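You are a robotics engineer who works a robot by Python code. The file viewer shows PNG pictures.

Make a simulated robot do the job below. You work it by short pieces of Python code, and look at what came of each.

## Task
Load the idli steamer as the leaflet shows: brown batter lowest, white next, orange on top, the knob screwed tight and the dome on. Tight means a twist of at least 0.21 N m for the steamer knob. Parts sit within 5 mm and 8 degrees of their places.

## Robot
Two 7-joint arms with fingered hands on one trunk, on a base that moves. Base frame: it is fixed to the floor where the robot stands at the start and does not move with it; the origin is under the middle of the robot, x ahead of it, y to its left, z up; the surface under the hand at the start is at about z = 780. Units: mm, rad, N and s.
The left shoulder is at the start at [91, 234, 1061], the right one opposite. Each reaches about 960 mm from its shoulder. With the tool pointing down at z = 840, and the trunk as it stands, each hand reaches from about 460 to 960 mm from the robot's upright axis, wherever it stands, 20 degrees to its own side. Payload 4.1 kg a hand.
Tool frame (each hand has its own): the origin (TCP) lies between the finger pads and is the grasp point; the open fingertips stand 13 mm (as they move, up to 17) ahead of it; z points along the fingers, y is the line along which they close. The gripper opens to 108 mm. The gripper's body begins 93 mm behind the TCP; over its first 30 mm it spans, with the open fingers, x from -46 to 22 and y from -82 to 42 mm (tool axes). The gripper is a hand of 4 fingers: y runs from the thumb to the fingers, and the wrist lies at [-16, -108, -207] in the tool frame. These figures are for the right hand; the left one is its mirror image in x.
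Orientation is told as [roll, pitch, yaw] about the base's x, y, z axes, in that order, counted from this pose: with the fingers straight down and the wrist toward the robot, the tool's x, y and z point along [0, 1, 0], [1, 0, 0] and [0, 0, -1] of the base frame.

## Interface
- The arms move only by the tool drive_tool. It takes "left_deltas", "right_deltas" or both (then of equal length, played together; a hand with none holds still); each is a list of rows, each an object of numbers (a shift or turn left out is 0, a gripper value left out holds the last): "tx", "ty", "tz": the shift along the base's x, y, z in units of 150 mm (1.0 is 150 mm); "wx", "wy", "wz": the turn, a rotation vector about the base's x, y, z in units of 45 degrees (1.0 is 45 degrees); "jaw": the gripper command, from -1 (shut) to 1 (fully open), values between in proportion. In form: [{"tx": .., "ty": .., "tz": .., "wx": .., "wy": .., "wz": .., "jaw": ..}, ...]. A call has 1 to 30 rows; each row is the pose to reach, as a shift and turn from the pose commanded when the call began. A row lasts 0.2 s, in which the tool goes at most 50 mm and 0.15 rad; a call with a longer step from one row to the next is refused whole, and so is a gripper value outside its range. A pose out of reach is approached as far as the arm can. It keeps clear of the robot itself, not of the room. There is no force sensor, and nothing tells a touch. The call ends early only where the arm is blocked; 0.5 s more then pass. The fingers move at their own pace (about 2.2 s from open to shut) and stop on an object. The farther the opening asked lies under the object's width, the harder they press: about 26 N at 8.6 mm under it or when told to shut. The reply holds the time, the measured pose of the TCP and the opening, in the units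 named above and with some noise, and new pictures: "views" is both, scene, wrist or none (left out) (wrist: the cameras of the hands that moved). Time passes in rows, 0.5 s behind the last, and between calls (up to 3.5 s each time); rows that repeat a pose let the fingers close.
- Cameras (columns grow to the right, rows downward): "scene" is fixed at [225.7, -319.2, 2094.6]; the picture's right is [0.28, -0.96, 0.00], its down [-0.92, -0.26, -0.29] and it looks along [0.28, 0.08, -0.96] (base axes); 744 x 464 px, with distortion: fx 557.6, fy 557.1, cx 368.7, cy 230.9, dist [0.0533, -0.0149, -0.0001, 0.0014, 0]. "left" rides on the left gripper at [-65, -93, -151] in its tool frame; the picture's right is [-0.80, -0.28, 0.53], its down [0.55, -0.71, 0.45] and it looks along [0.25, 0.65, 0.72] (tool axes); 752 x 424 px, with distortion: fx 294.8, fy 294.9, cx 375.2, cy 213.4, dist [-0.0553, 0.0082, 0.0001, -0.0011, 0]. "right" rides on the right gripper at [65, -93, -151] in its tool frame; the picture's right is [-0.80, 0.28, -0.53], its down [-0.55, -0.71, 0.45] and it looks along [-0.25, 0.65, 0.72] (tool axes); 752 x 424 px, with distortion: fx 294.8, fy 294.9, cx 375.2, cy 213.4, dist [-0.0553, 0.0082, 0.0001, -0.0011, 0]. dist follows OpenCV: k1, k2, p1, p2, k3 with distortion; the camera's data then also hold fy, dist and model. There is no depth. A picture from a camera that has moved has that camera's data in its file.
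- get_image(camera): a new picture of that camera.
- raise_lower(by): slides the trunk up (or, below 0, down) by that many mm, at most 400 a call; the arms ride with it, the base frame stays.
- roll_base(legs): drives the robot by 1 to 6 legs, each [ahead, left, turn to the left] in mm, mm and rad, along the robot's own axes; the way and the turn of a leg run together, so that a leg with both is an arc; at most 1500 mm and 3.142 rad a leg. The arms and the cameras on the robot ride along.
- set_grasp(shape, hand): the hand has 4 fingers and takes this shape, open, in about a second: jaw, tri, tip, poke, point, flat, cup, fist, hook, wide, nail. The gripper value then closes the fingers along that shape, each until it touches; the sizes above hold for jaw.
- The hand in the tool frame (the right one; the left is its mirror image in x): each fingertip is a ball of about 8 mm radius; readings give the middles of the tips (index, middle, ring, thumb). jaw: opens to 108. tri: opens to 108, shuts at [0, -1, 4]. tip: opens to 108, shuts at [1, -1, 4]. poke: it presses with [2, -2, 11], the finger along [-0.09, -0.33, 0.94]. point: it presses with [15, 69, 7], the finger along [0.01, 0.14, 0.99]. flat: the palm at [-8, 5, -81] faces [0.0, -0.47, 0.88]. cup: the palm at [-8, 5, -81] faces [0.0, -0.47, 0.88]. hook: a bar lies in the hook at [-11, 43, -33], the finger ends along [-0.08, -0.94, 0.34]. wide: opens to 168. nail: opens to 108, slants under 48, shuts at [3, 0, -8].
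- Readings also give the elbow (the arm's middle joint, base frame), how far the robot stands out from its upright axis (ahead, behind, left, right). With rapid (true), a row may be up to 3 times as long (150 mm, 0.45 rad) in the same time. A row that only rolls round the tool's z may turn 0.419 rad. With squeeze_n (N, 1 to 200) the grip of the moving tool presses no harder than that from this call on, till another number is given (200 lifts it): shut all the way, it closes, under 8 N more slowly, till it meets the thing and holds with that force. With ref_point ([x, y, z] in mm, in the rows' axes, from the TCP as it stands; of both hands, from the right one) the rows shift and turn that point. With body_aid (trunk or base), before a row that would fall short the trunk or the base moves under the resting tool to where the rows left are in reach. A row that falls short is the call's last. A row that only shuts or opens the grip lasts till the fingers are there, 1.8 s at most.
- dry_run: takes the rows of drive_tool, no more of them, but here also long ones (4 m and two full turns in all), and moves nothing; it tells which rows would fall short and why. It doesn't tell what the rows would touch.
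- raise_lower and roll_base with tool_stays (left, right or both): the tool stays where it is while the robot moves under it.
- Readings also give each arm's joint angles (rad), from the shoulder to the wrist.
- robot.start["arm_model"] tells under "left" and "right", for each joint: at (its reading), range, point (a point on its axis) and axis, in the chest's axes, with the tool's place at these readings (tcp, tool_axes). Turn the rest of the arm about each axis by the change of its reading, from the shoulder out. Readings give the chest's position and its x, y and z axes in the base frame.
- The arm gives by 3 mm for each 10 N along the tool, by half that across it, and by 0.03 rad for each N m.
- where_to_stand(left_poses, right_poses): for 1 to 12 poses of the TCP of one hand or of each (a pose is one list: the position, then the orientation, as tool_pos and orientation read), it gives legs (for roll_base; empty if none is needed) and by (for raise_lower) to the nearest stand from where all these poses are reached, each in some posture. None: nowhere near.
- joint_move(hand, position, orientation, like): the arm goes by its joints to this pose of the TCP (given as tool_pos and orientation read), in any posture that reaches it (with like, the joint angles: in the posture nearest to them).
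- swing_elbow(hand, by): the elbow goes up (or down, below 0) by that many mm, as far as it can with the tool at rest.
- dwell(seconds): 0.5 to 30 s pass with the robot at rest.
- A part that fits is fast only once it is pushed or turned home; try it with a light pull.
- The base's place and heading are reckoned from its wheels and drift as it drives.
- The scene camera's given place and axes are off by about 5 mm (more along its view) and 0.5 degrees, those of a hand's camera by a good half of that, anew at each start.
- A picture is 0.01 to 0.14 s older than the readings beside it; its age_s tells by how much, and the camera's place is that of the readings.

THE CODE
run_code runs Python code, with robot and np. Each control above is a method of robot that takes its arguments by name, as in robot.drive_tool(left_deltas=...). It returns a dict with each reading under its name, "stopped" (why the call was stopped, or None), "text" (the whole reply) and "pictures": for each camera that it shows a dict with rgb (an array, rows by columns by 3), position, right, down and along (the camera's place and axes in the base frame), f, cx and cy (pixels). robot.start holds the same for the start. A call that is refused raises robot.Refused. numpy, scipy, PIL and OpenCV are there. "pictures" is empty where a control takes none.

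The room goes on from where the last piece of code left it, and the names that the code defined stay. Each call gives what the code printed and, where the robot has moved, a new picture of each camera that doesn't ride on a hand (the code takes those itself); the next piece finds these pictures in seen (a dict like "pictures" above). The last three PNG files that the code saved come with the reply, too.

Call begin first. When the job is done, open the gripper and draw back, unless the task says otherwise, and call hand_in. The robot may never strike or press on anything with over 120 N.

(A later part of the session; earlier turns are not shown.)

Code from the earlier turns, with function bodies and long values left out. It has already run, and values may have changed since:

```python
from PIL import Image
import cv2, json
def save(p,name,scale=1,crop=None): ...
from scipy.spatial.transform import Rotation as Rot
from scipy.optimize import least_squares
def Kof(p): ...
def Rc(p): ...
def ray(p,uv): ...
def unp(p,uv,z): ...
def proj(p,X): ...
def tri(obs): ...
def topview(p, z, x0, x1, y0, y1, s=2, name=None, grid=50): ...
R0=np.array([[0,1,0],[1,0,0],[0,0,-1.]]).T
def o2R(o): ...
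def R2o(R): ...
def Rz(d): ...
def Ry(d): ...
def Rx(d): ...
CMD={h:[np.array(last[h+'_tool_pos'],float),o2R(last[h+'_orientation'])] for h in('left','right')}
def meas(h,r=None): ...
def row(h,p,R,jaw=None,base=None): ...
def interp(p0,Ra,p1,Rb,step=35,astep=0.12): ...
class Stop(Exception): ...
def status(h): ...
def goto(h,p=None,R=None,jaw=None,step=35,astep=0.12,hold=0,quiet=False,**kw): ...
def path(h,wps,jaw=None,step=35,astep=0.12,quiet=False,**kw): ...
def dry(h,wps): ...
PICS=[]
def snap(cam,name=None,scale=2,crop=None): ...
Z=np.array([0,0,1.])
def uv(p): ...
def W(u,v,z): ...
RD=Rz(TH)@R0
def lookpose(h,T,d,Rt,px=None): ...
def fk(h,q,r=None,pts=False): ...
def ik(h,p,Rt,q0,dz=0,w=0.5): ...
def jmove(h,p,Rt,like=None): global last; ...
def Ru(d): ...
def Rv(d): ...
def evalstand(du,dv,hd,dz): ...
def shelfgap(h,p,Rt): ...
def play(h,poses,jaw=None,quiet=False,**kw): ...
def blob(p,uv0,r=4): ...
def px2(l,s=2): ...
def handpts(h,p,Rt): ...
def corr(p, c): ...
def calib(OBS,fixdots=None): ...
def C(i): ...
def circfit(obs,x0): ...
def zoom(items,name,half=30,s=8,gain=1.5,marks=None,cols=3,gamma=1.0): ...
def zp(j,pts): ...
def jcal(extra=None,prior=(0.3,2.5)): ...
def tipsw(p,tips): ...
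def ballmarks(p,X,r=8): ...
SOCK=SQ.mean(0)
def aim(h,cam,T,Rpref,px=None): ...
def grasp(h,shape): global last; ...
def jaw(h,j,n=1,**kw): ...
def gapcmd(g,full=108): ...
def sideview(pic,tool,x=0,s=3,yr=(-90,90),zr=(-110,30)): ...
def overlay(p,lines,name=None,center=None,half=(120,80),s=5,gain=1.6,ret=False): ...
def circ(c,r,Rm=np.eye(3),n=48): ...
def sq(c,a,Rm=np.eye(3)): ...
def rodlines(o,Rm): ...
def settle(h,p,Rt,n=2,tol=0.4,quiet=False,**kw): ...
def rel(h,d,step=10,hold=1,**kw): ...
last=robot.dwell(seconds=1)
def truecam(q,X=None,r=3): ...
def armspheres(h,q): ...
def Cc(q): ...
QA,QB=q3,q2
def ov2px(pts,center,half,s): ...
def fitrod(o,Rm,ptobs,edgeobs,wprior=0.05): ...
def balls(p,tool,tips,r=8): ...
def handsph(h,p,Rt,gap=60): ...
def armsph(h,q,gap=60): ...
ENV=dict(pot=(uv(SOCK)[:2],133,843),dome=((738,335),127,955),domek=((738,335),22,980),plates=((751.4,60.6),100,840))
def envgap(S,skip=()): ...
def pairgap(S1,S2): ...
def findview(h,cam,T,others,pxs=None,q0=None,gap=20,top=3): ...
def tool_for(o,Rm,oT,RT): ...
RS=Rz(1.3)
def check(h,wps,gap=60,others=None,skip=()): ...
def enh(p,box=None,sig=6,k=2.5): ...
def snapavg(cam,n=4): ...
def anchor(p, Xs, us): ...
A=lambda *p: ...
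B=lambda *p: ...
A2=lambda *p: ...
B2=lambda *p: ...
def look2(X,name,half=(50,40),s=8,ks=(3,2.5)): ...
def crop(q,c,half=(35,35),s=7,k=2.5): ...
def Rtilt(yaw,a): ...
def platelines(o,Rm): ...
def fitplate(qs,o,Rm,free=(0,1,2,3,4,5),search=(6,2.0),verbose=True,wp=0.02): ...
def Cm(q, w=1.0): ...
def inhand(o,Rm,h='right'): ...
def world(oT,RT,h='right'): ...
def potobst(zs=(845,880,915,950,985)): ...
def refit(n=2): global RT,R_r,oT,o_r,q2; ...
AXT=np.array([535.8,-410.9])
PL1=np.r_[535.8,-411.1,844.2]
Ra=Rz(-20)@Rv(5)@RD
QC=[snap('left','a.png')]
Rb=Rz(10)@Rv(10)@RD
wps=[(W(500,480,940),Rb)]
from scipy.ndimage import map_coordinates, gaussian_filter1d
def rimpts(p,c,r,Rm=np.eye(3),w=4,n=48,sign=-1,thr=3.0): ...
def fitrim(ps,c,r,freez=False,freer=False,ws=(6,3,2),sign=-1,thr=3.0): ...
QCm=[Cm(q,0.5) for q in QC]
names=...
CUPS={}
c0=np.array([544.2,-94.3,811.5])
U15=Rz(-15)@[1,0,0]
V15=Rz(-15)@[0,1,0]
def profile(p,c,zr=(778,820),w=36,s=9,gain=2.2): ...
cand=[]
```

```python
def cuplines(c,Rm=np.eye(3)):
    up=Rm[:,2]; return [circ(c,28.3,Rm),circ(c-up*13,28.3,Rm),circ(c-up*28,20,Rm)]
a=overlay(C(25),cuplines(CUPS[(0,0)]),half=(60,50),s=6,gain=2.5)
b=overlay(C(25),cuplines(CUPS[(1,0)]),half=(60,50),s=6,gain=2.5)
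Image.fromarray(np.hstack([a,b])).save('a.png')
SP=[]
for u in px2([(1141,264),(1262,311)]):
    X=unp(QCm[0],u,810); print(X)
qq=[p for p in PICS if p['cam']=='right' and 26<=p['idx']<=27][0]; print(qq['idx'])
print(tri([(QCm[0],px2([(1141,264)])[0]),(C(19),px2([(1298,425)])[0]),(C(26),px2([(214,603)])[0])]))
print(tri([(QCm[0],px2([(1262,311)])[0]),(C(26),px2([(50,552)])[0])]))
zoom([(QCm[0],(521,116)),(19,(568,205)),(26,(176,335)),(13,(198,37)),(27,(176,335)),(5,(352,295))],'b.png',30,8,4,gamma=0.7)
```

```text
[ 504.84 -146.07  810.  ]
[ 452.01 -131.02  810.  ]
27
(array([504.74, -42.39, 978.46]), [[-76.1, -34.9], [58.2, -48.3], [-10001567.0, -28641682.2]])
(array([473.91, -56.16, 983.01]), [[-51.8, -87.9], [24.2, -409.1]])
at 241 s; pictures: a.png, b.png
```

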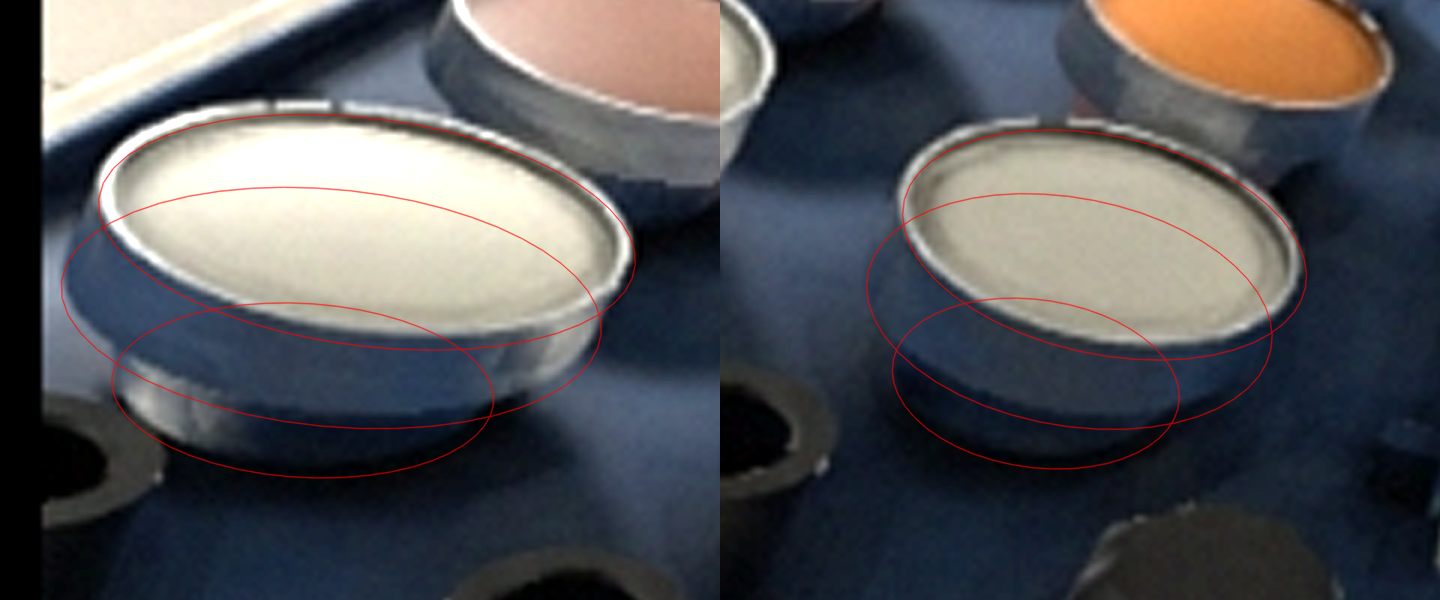

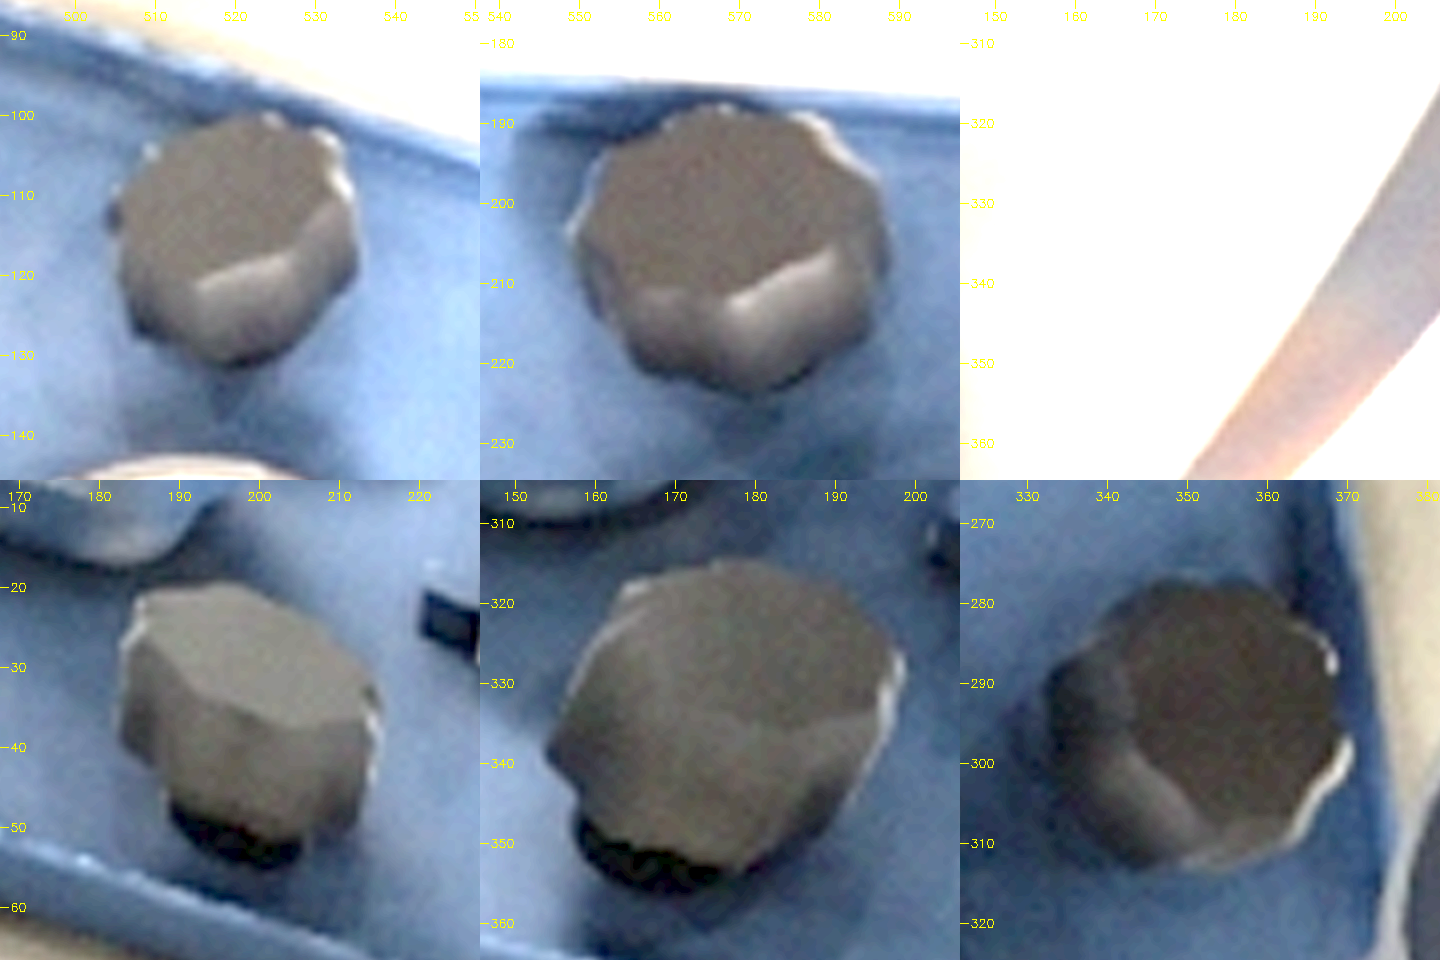

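```python
print('shelf lower corner',*[(uv(X),e) for X,e in [tri([(C(25),px2([(745,143)])[0]),(C(27),px2([(738,146)])[0]),(C(QB),px2([(463,455)])[0])])]])
# dome base circle and knob
print(circfit([(QCm[1],px2([(941,215),(915,300),(860,368),(790,408)])),(QCm[2],px2([(1185,165),(1130,250),(1050,298),(950,318),(860,298),(815,255)])),(C(4),px2([(228,130),(270,205),(380,272),(520,304),(590,280)])),(C(3),px2([(240,115),(170,190),(60,218)]))],[800,145,784,122]))
HB=[((-20,19),(0,45),(-85,12),1),((-37,-18),(-16,42),(-85,-28),0),((-14,12),(-30,0),(-40,12),-1),((-22,25),(-68,-15),(-110,-40),0),((-46,22),(-82,42),(-123,-78),0),((-55,30),(-110,20),(-200,-123),0)]
def rodgap(p,Rt,gap,rheld=0):
    P=(np.array([[AXT[0],AXT[1],z] for z in np.arange(850,962,5.5)])-p)@Rt; rad=np.where(np.arange(850,962,5.5)>946,3,6.3); best=1e9
    for xr,yr,zr,m in HB:
        y0,y1=yr[0]+m*gap/2,yr[1]+m*gap/2
        if m==1: y1=gap*0.3+48
        d=np.c_[np.maximum(xr[0]-P[:,0],P[:,0]-xr[1]),np.maximum(y0-P[:,1],P[:,1]-y1),np.maximum(zr[0]-P[:,2],P[:,2]-zr[1])]
        best=min(best,(np.linalg.norm(np.maximum(d,0),axis=1)-rad).min())
    if rheld:
        d=np.c_[np.hypot(P[:,0],P[:,1])-rheld,np.maximum(-1-P[:,2],P[:,2]-29)]; best=min(best,(np.linalg.norm(np.maximum(d,0),axis=1)-rad).min())
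    return best
def check2(wps,gap=66,rheld=28.3,h='right',skip=('rod','pot','plates')):
    p0,Ra=CMD[h]; q=np.array(last[h+'_joint angles']); rg=1e9; sg=1e9; eg=(1e9,None); ag=1e9; pg=1e9
    O=armsph('left',last['left_joint angles'],last['left_finger_gap'])
    for p,Rt in wps:
        for a,b in interp(p0,Ra,np.array(p,float),Rt,15,0.1):
            q,e=ik(h,a,b,q); rg=min(rg,rodgap(a,b,gap,rheld)); d=armspheres(h,q)
            for k in ('foreend','wrist'): sg=min(sg,np.hypot(max(0,SHU-d[k][0]),max(0,SHZ-d[k][2]))-56)
            S=armsph(h,q,gap); ag=min(ag,envgap(S[14:],())[0]); pg=min(pg,pairgap(S,O))
            for c,r in S[:14]:
                w=uv(c); eg=min(eg,(max(np.hypot(w[0]-DOME[0],w[1]-DOME[1])-DOME[2],w[2]-975)-r,'dome'))
        p0,Ra=np.array(p,float),Rt
    t=dry(h,wps).split('\n')[0][:250]
    print('rod %.0f shelf %.0f dome %.0f arm-env %.0f other %.0f |'%(rg,sg,eg[0],ag,pg),t)
    return min(rg,sg,eg[0],ag,pg)>4 and 'every row' in t
SHU,SHZ=681,1192; DOME=(738,335,125)
print(armspheres('right',[0.86,1.375,-0.983,1.464,1.963,-0.86,-0.716]))
def hole(k,P): t=np.radians(1.3+90*k); return np.array(P)+61*np.array([np.cos(t),np.sin(t),0])
for lev in range(3):
    for k in range(4):
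        X=hole(k,PL1)+[0,0,12.5+44*lev]
        print(lev,k,[(y,int(rodgap(X,Rz(y)@R0,68,28.3))) for y in (-90,-75,-60,-45,-30,0,30,45,60,90)])
```

```text
shelf lower corner (array([ 687.4 ,  381.41, 1201.88]), [[-1.0, -1.6], [-1.9, -1.4], [2.7, -2.8]])
(array([798.26, 139.38, 782.07, 119.19]), np.float64(3.1259671005456227))
{'elbow': array([ 334.51, -495.04, 1185.84]), 'fore': array([ 440.34, -471.25, 1166.87]), 'foreend': array([ 632.69, -362.1 , 1127.68]), 'wrist': array([ 658.26, -416.35, 1102.11])}
0 0 [(-90, 8), (-75, 6), (-60, 1), (-45, -6), (-30, -6), (0, -6), (30, -1), (45, 10), (60, 20), (90, 26)]
0 1 [(-90, -6), (-75, -6), (-60, 2), (-45, -4), (-30, 0), (0, 8), (30, 1), (45, -6), (60, -6), (90, -6)]
0 2 [(-90, 26), (-75, 26), (-60, 25), (-45, 15), (-30, 6), (0, -6), (30, 2), (45, -4), (60, 0), (90, 8)]
0 3 [(-90, -6), (-75, -6), (-60, -1), (-45, 10), (-30, 20), (0, 26), (30, 25), (45, 15), (60, 6), (90, -6)]
1 0 [(-90, 17), (-75, 15), (-60, 14), (-45, 15), (-30, 3), (0, -6), (30, -1), (45, 10), (60, 20), (90, 26)]
1 1 [(-90, -6), (-75, -6), (-60, 2), (-45, 0), (-30, 8), (0, 17), (30, 14), (45, 15), (60, 3), (90, -6)]
1 2 [(-90, 26), (-75, 26), (-60, 26), (-45, 18), (-30, 6), (0, -6), (30, 2), (45, 0), (60, 8), (90, 17)]
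1 3 [(-90, -6), (-75, -6), (-60, -1), (-45, 10), (-30, 20), (0, 26), (30, 26), (45, 18), (60, 6), (90, -6)]
2 0 [(-90, 24), (-75, 22), (-60, 21), (-45, 23), (-30, 11), (0, -6), (30, 11), (45, 23), (60, 26), (90, 26)]
2 1 [(-90, -6), (-75, -6), (-60, 2), (-45, 10), (-30, 16), (0, 23), (30, 21), (45, 23), (60, 11), (90, -6)]
2 2 [(-90, 26), (-75, 26), (-60, 26), (-45, 18), (-30, 6), (0, -6), (30, 2), (45, 10), (60, 16), (90, 24)]
2 3 [(-90, -6), (-75, -3), (-60, 11), (-45, 23), (-30, 26), (0, 26), (30, 26), (45, 18), (60, 6), (90, -6)]
at 241 s; pictures: none, as the robot has not moved
```

```python
SHU,SHZ=684,1197; DOME=(739,332,122)
goto('left',W(400,600,1000),Rz(20)@R0)
ENV['pot']=(uv(SOCK)[:2],133,860)
CUPT=np.array([0,0.2,-0.5])  # centre of the cup's rim in the tool frame
def Ry_(y): return Rz(y)@R0
def cuppose(c,y): Rt=Ry_(y); return np.array(c)-Rt@CUPT,Rt
jaw('right',gapcmd(70),1)
pc,Rc_=cuppose(CUPS[(0,1)],30)
wps=[(np.r_[AXT+[0,-55],990],Ry_(0)),(np.r_[AXT+[-20,80],990],Ry_(5)),(pc+[0,0,80],Rc_),(pc+[0,0,35],Rc_)]
if check2(wps,70,0):
    path('right',wps,quiet=True); rel('right',[0,0,0],hold=1)
    q2=snap('right'); print(fitrim([Cm(q2,0.5)],CUPS[(0,1)],28.3),CUPS[(0,1)]); print(last['right_joint angles'],last['right_elbow'])
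    overlay(Cm(q2,0.5),cuplines(CUPS[(0,1)]),'a.png',half=(150,110),s=3,gain=1.8)
```

```text
left t=243 pos [535.7 482.1 999.6] err [-0.11 -0.51 -0.4 ] rot err deg [ 0.27 -0.08 -0.29] gap 15.4 stopped None
right jaw 0.3 gap 67.8 [[10.3, 41.3, 4.4], [-9.2, 41.7, 4.2], [-26.8, -7.6, -59.9], [-5.4, -42.9, 4.4]]
rod 28 shelf 94 dome 145 arm-env 102 other 360 | every row is in reach
right t=250 pos [489.9  -2.5 846. ] err [ 0.95 -0.43  0.  ] rot err deg [ 0.06  0.23 -0.09] gap 67.6 stopped None
(array([488.89,  -1.27, 811.5 ]), 28.3, 45, 1) [489.12  -1.97 811.5 ]
[0.766, 0.639, -1.134, 2.169, 0.433, -1.372, 1.004] [302.6, -389.3, 984.0]
at 250 s; pictures: scene, a.png
```

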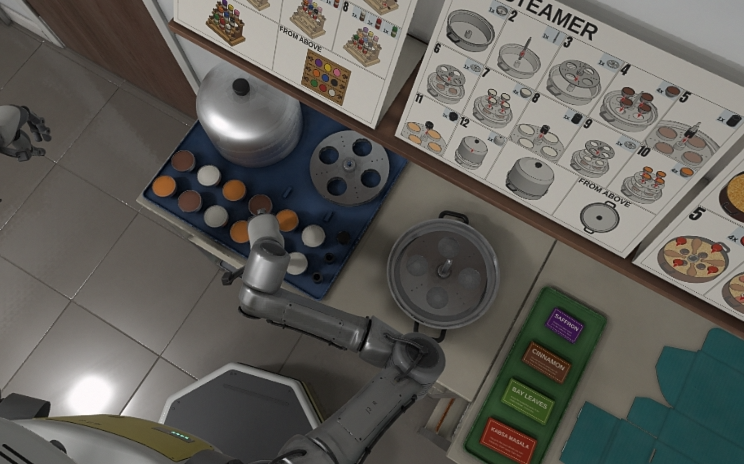

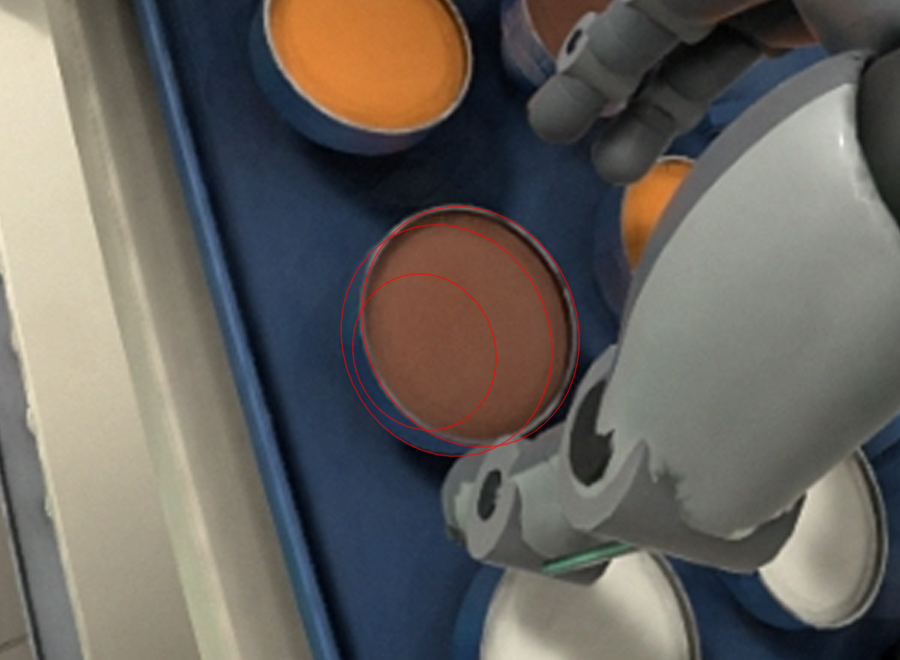

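```python
CUPT=np.array([-0.7,0.0,-0.8])
def fitcup(p,c,Rm,r=28.3,tilt=True,ws=(5,2.5,1.8),verbose=True):
    c=np.array(c,float)
    for w in ws:
        u=rimpts(p,c,r,Rm,w=w,n=72,thr=2.0)
        d=ray(p,u); o=p['position']
        def un(x): return c+x[:3],Rot.from_rotvec([x[3]/28,x[4]/28,0]).as_matrix()@Rm
        def f(x):
            cc,RR=un(x); n=RR[:,2]; t=((cc-o)@n)/(d@n); P=o+d*t[:,None]
            return np.r_[np.linalg.norm(P-cc,axis=1)-r,x[:2]*0.02,x[2]*0.25,x[3:]*(0.25 if tilt else 10)]
        s=least_squares(f,np.zeros(5),loss='cauchy',f_scale=0.3); c,Rm=un(s.x)
    n=int((np.abs(s.fun[:-5])<0.5).sum())
    if verbose: print('cup',c,'tilt',np.degrees(Rm[:2,2]),'inliers',n)
    return c,Rm,n
cc=np.array([489.0,-1.6,811.4])
pc,Rc_=cuppose(cc,30)
goto('right',pc,Rc_,step=8,hold=1)
jaw('right',-1,3,squeeze_n=12)
qa=snap('right'); c1,Rm1,n=fitcup(Cm(qa),cc,np.eye(3))
rel('right',[0,0,25],step=8,hold=1); print(last['right_fingertips'])
qb=snap('right'); c2,Rm2,n=fitcup(Cm(qb),c1+[0,0,25],Rm1); oT,RT=inhand(c2,Rm2); print(oT)
Image.fromarray(np.hstack([overlay(Cm(q),cuplines(c,Rm),half=(80,80),s=4,gain=1.8) for q,c,Rm in ((qa,c1,Rm1),(qb,c2,Rm2))])).save('a.png')
```

```text
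right t=252 pos [488.6  -0.6 809.9] err [-0.05  0.39 -0.7 ] rot err deg [ 0.06  0.23 -0.09] gap 67.6 stopped None
right jaw -1 gap 50.1 [[10.1, 32.2, 4.3], [-8.9, 32.9, 3.9], [-27.2, -6.9, -68.2], [-3.0, -33.5, 3.6]]
cup [486.87  -1.21 813.38] tilt [5.43 1.39] inliers 37
right t=255 pos [488.9  -1.  836.1] err [ 0.25 -0.01  0.5 ] rot err deg [-0.01  0.13 -0.09] gap 48.7 stopped None
[[10.1, 32.2, 4.3], [-8.9, 32.9, 3.9], [-27.2, -4.7, -70.2], [-3.0, -33.5, 3.6]]
cup [488.31  -0.84 835.68] tilt [3.87 1.05] inliers 36
[ 0.3  -0.21 -0.08]
at 255 s; pictures: scene, a.png
```

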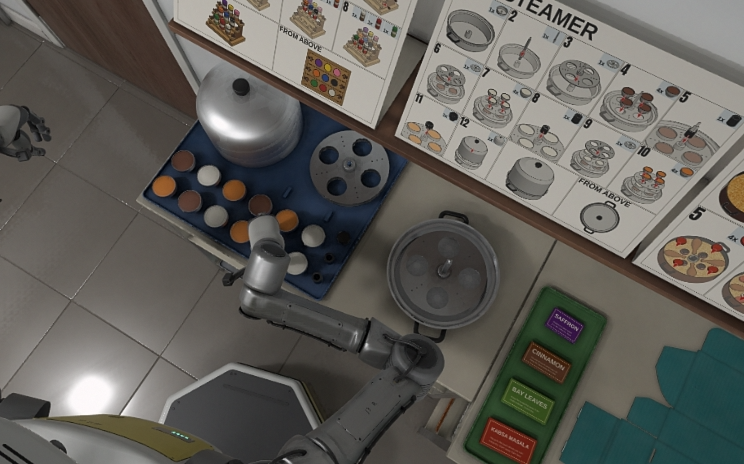

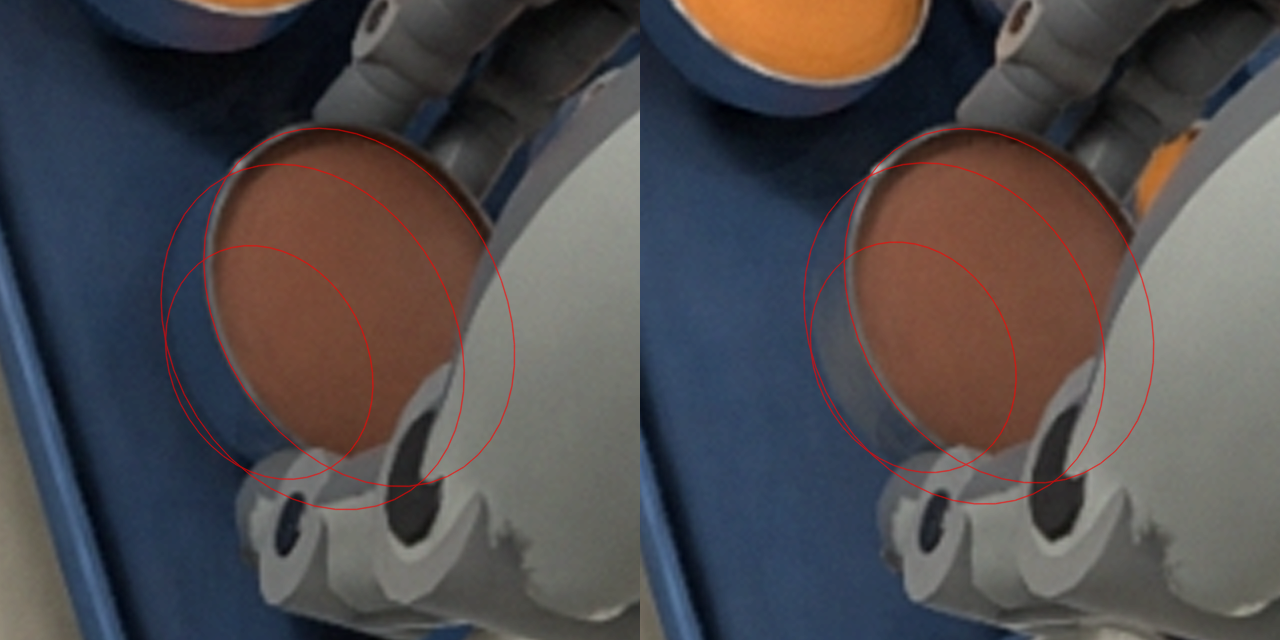

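```python
def front(z,y=0,d=105): return np.r_[AXT+[-d,y],z]
H=hole(3,PL1); pp,Rp=cuppose(H+[0,0,13],-10)
wps=[(CMD['right'][0]+[0,0,70],CMD['right'][1]),(front(910,60),Ry_(0)),(front(910,-65),Ry_(-10)),(pp+[0,-8,50],Rp),(pp+[0,0,22],Rp)]
if check2(wps,57):
    path('right',wps,step=25,astep=0.1,quiet=True); rel('right',[0,0,0],hold=1)
    q2=snap('right'); o,Rm=fitplate([Cm(q2)],PL1,RS); print(last['right_joint angles'],last['right_elbow'],last['right_finger_gap'])
    c,_=world(CUPT,np.eye(3))
    overlay(Cm(q2),cuplines(c)+[circ(H,25.3)],'a.png',half=(150,110),s=3,gain=1.8)
```

```text
rod 26 shelf 117 dome 152 arm-env 101 other 355 | every row is in reach
right t=263 pos [ 536.8 -473.   877.4] err [-0.51 -1.61 -1.  ] rot err deg [-0.12 -0.04  0.03] gap 48.0 stopped None
plate [ 535.53 -410.17  844.54] [0.63 0.85 1.41] n 12 rms 0.17
[0.316, 1.408, -0.616, 2.0, 0.745, -0.948, 1.035] [109.4, -591.3, 1133.3] 48.0
at 263 s; pictures: scene, a.png
```

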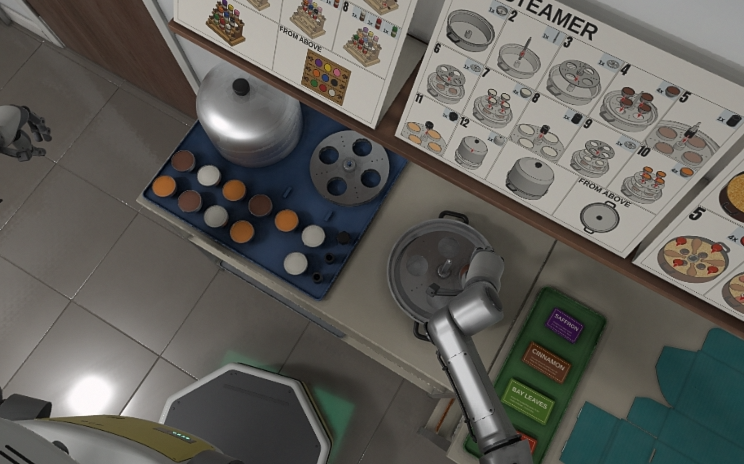

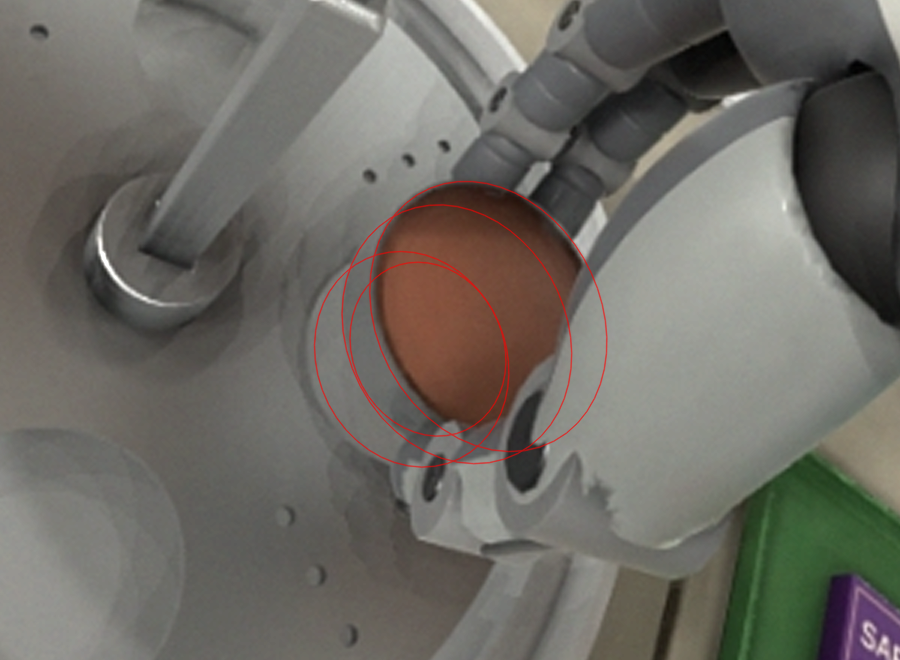

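```python
H=hole(3,np.r_[o[:2],844.3]); pp,Rp=cuppose(H+[0,0,13],-10)
goto('right',pp+[0,0,8],Rp,step=6,hold=0,quiet=True); goto('right',pp+[0,0,0.3],Rp,step=2.5,hold=1)
qa=snap('right')
jaw('right',gapcmd(68),2)
qb=snap('right')
rel('right',[0,-3,35],step=10,hold=1)
qc=snap('right'); print(fitrim([Cm(qc)],H+[0,0,13],28.3),H)
Image.fromarray(np.hstack([overlay(Cm(q),cuplines(H+[0,0,13])[:2],half=(80,80),s=3,gain=1.8) for q in (qa,qb,qc)])).save('a.png')
```

```text
right t=266 pos [ 537.2 -470.3  855.9] err [ 0.16  0.17 -0.9 ] rot err deg [-0.12 -0.04  0.03] gap 48.8 stopped None
right jaw 0.26 gap 68.0 [[8.1, 41.6, 3.7], [-8.8, 43.1, 4.6], [-27.0, -8.2, -59.4], [-4.7, -41.6, 2.6]]
right t=268 pos [ 536.  -473.5  891.4] err [-1.04 -0.03 -0.4 ] rot err deg [-0.24 -0.02 -0.08] gap 68.0 stopped None
(array([ 532.13, -467.87,  857.3 ]), 28.3, 24, 1) [ 536.92 -471.16  844.3 ]
at 269 s; pictures: scene, a.png
```

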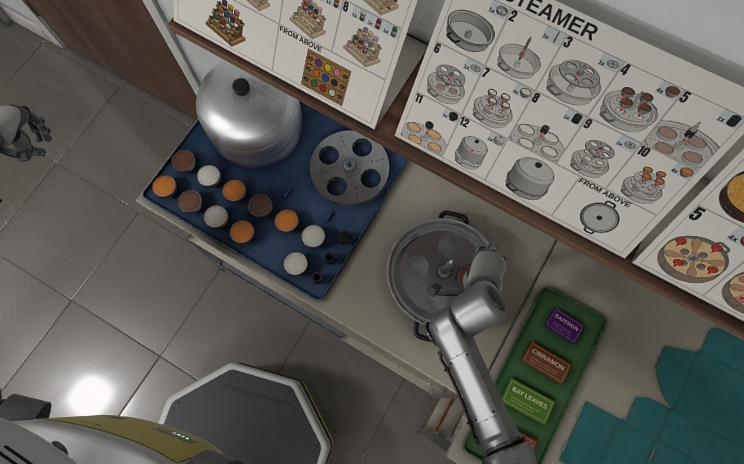

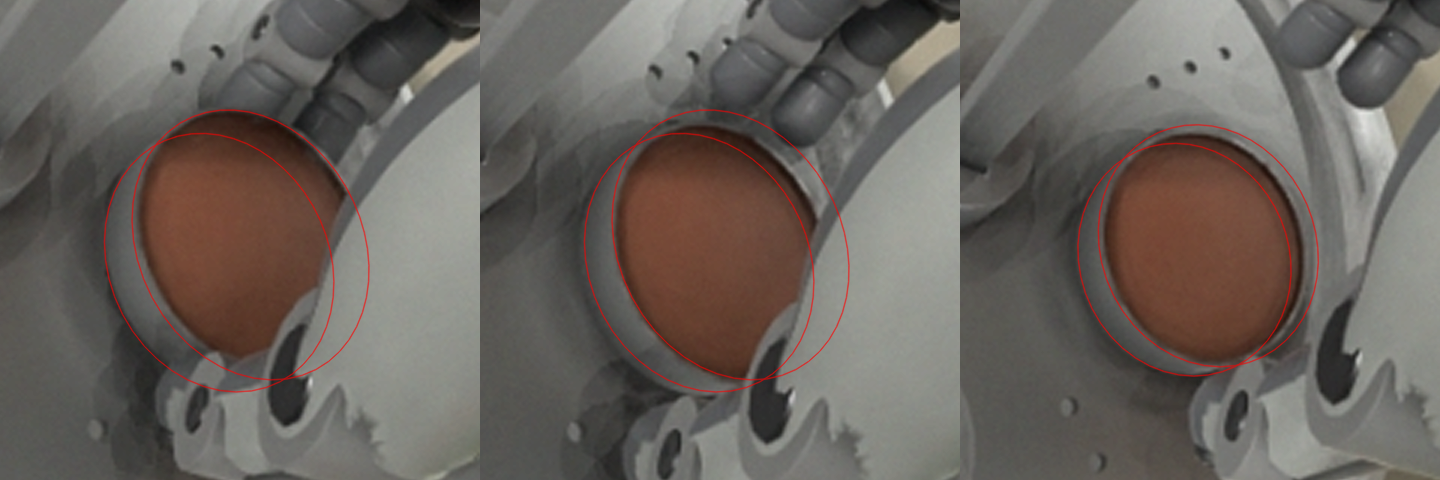

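```python
for q in (qa,qb,qc): o,Rm=fitplate([Cm(q,0.5)],PL1,RS)
wps=[(front(910,-75,60),Ry_(-10)),(front(915,-20,105),Ry_(-10))]
check2(wps,68,0); path('right',wps,step=25,quiet=True); rel('right',[0,0,0],hold=1)
qd=snap('right','b.png'); o,Rm=fitplate([Cm(qc,0.5),Cm(qd,0.5)],o,Rm)
Hc=o+Rm@np.array([0,-61,0])
Image.fromarray(np.hstack([overlay(Cm(q,0.5),cuplines(Hc+Rm[:,2]*13,Rm)[:2],half=(60,60),s=6,gain=1.8) for q in (qc,qd)])).save('a.png')
```

```text
plate [ 535.59 -410.94  843.81] [0.36 0.62 1.29] n 9 rms 0.13
plate [ 535.33 -411.68  844.24] [3.32 0.7  1.39] n 10 rms 0.50
plate [ 535.6  -411.85  845.19] [3.67 0.98 1.57] n 12 rms 0.18
rod 29 shelf 134 dome 495 arm-env 138 other 706 | every row is in reach
right t=271 pos [ 430.1 -430.7  915.3] err [-0.7  0.2  0.3] rot err deg [ 0.    0.   -0.08] gap 68.0 stopped None
plate [ 535.75 -411.72  844.  ] [3.3  0.57 1.45] n 24 rms 0.39
at 271 s; pictures: scene, b.png, a.png
```

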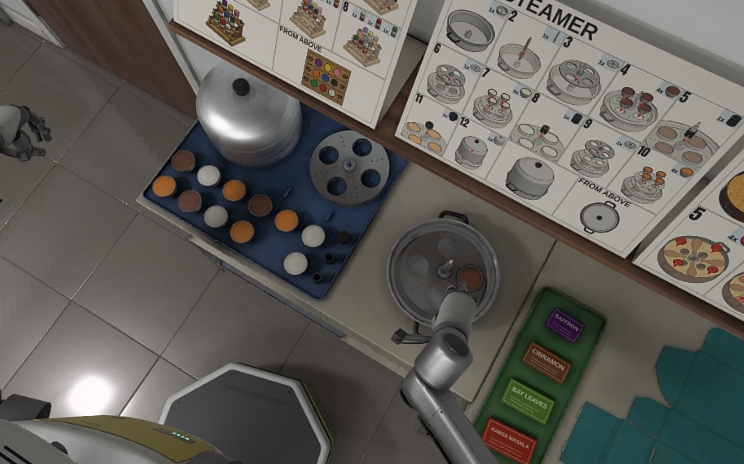

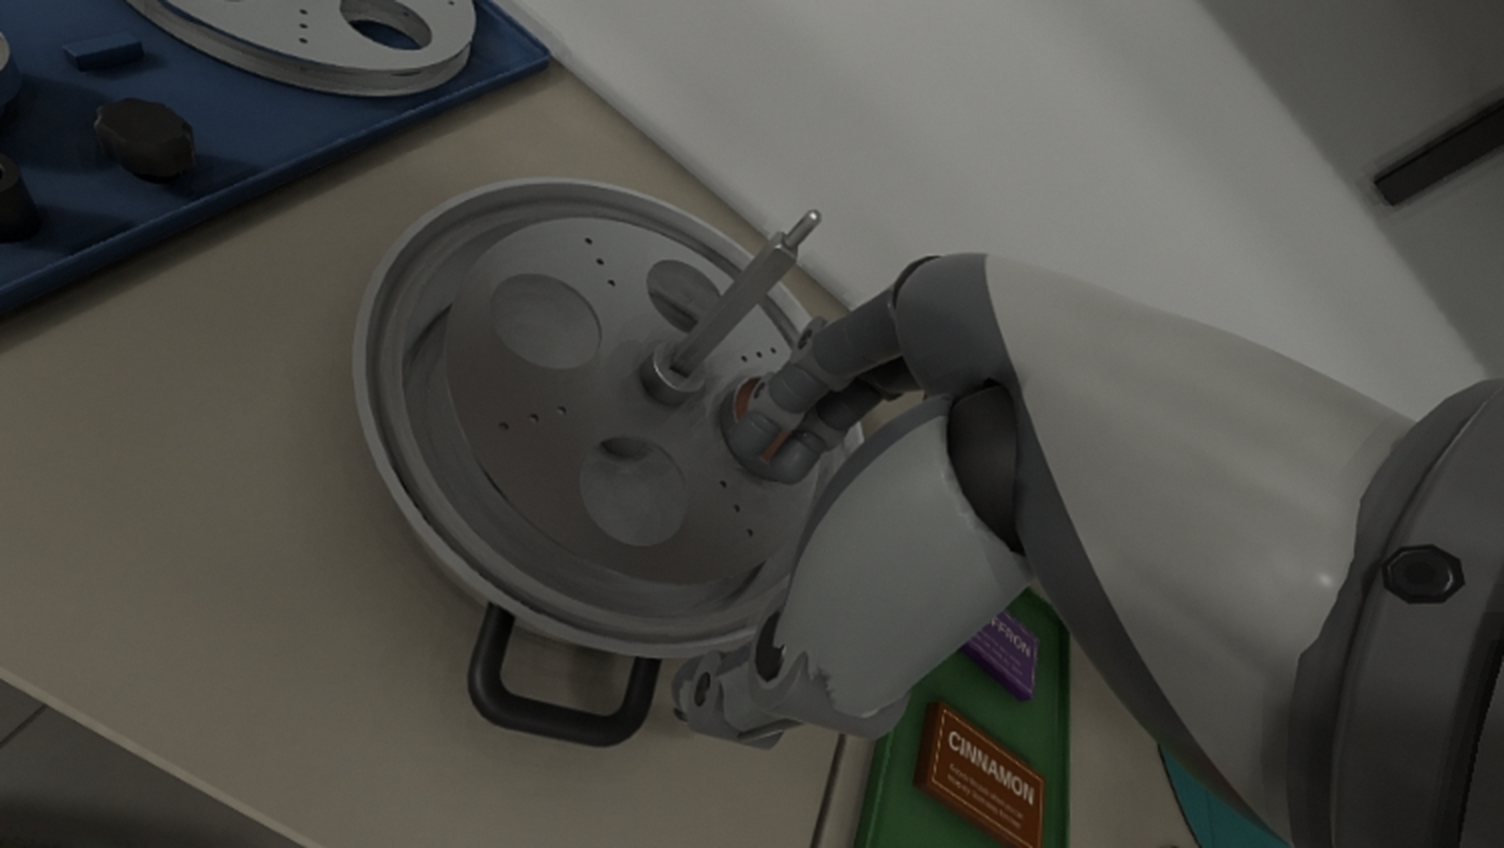

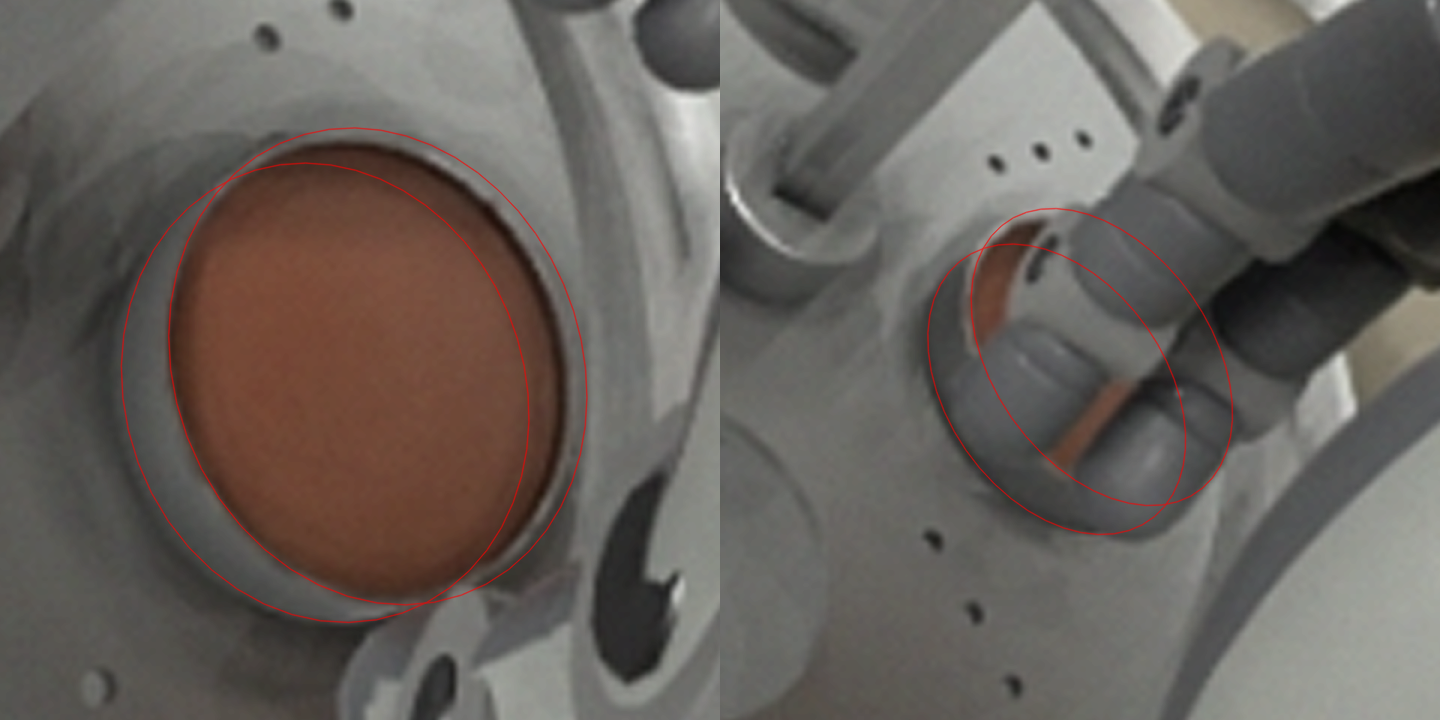

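```python
CUPT=np.array([-0.5,0.0,-0.8])
def pickcup(key,yaw,via=(),ztr=910):
    c=CUPS[key]; pc,Rc_=cuppose(c,yaw)
    wps=list(via)+[(np.r_[pc[:2],ztr-15],Rc_),(pc+[0,0,35],Rc_)]
    if not check2(wps+[(pc,Rc_)],70,0): raise Stop('check')
    path('right',wps+[(pc+[0,0,35],Rc_)],jaw=gapcmd(70),quiet=True)
    q=snap('right'); cf,r,n,m=fitrim([Cm(q,0.7)],c,28.3); print('seen',cf-c,n)
    if np.linalg.norm(cf-c)>3.5 or n<20:
        overlay(Cm(q),cuplines(c),'a.png',half=(150,110),s=3,gain=1.8); raise Stop('cup not where expected')
    pc,Rc_=cuppose((cf+c)/2,yaw)
    goto('right',pc,Rc_,step=8,hold=1,quiet=True)
    jaw('right',-1,3,squeeze_n=12)
    rel('right',[0,0,30],step=8,hold=1,quiet=True)
    q=snap('right'); g=last['right_finger_gap']
    im=overlay(Cm(q),cuplines(world(CUPT,np.eye(3))[0])[:2],half=(80,80),s=3,gain=1.8)
    if not 45<g<56: Image.fromarray(im).save('a.png'); raise Stop('gap %.1f'%g)
    return im
def hovercup(k,P,yaw,via,ztr):
    H=hole(k,P); pp,Rp=cuppose(H+[0,0,13],yaw); out=(H-P)/61*6
    wps=[(np.r_[CMD['right'][0][:2],ztr-20],CMD['right'][1])]+list(via)+[(np.r_[(pp+out)[:2],ztr],Rp),(pp+[0,0,24],Rp)]
    if not check2(wps+[(pp,Rp)],60): raise Stop('check')
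    path('right',wps+[wps[-1]],step=25,astep=0.1,quiet=True)
    q=snap('right'); o,Rm=fitplate([Cm(q,0.7)],P,RS); print(last['right_joint angles'],last['right_elbow'],last['right_finger_gap'])
    Hh=o+Rm@(61*np.array([np.cos(k*np.pi/2),np.sin(k*np.pi/2),0])); print('hole',Hh,Hh-H)
    im=overlay(Cm(q),cuplines(world(CUPT,np.eye(3))[0])[:2]+[circ(Hh,25.3,Rm)],half=(80,80),s=3,gain=1.8)
    return im,Hh
def dropcup(k,P,yaw,Hh,dz=0):
    H=hole(k,P)
    if np.linalg.norm((Hh-H)[:2])>4: raise Stop('hole off')
    H=np.r_[(0.3*H+0.7*Hh)[:2],P[2]+dz]; pp,Rp=cuppose(H+[0,0,12.5],yaw)
    goto('right',pp+[0,0,10],Rp,step=6,quiet=True); goto('right',pp,Rp,step=2.5,hold=1)
    jaw('right',gapcmd(67),2)
    rel('right',(H-P)*[1,1,0]/61*4+[0,0,38],step=10,hold=1,quiet=True)
    q=snap('right'); o,Rm=fitplate([Cm(q,0.5)],P,RS,search=(8,4,2))
    Hh=o+Rm@(61*np.array([np.cos(k*np.pi/2),np.sin(k*np.pi/2),0]))
    return overlay(Cm(q,0.5),cuplines(Hh+Rm[:,2]*12.5,Rm)[:2],half=(80,80),s=3,gain=1.8)
i1=pickcup((1,2),30,via=[(front(915,120,80),Ry_(5))])
i2,Hh=hovercup(1,PL1,1.3,[(np.r_[AXT+[0,140],910],Ry_(1.3))],910)
Image.fromarray(np.hstack([i1,i2])).save('a.png')
```

```text
rod 23 shelf 163 dome 36 arm-env 94 other 296 | every row is in reach
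seen [0. 0. 0.] 0
Traceback (most recent call last):
  File "code78", line 38, in <module>
    i1=pickcup((1,2),30,via=[(front(915,120,80),Ry_(5))])
  File "code78", line 10, in pickcup
    overlay(Cm(q),cuplines(c),'a.png',half=(150,110),s=3,gain=1.8); raise Stop('cup not where expected')
                                                                    ^^^^^^^^^^^^^^^^^^^^^^^^^^^^^^^^^^^^
Stop: cup not where expected
at 275 s; pictures: scene, a.png
```

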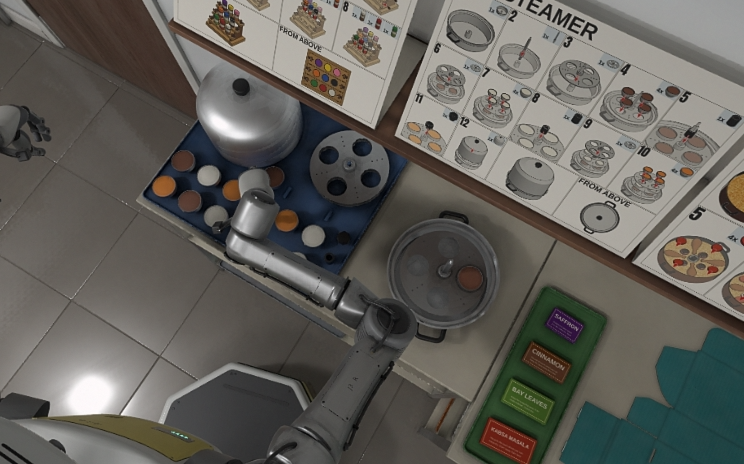

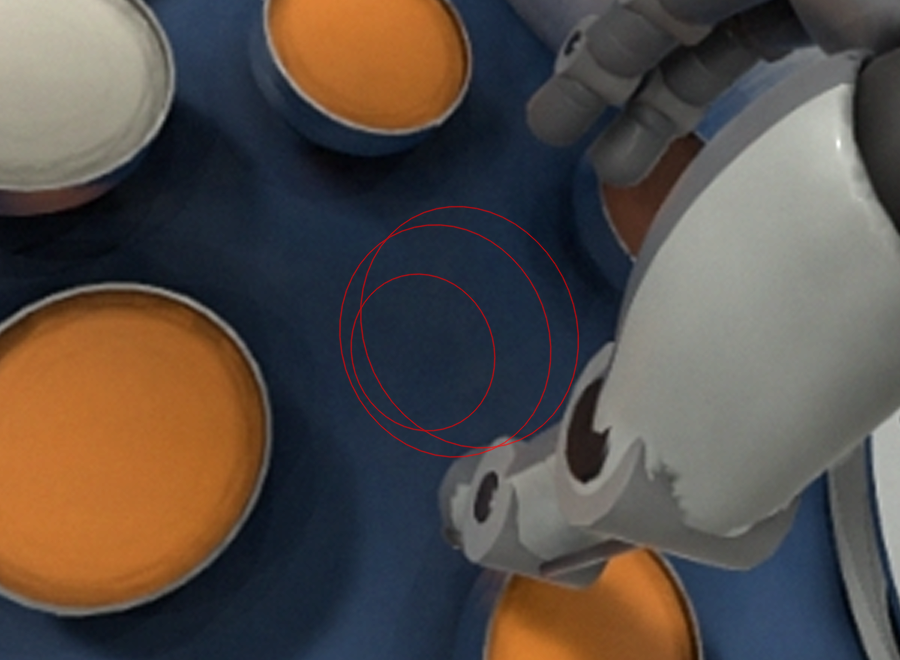

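```python
print(last['text'][:900])
goto('right',W(560,110,900),Ry_(0),hold=2)
q=snap('right','a.png'); Sx=snap('scene'); save(Sx,'b.png',3,(130,50,520,350))
```

```text
clock: 275.3
left_tool_pos: [535.5, 483.0, 999.3]
left_orientation: [0.002, -0.005, 0.344]
left_finger_gap: 15.4
left_shape: tri
left_fingertips: [[-9.3, 14.3, 3.8], [10.0, 15.1, 4.0], [27.6, -6.8, -60.2], [0.1, -16.7, 2.1]]
left_joint angles: [0.937, 1.672, -1.143, 2.189, 0.902, -1.051, 1.381]
left_elbow: [126.8, 623.5, 1270.5]
right_tool_pos: [585.9, 51.9, 845.0]
right_orientation: [0.0, 0.0, 0.522]
right_finger_gap: 69.8
right_shape: tri
right_fingertips: [[8.9, 41.8, 3.9], [-10.4, 42.2, 4.7], [-27.0, -8.2, -59.4], [-5.4, -43.7, 2.8]]
right_joint angles: [0.915, 0.478, -1.121, 1.812, 0.529, -1.25, 0.911]
right_elbow: [348.8, -323.5, 1006.2]
right joints allow a turn about the tool's z of: [1.222, -2.618]
trunk travel left (down, up): [-704.0, 236.0]
robot x, y, heading: [-50.5, 18.9, 0.005]
stands out: [710.0, 289.0, 686.0, 404.0]
chest position: [-47.2, 21.6, 1198.6]
chest axes: [[1.
right t=277 pos [569.7 -30.  901. ] err [-0.12  1.73  1.  ] rot err deg [-0.06 -0.17  0.29] gap 69.8 stopped None
at 277 s; pictures: scene, a.png, b.png
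```

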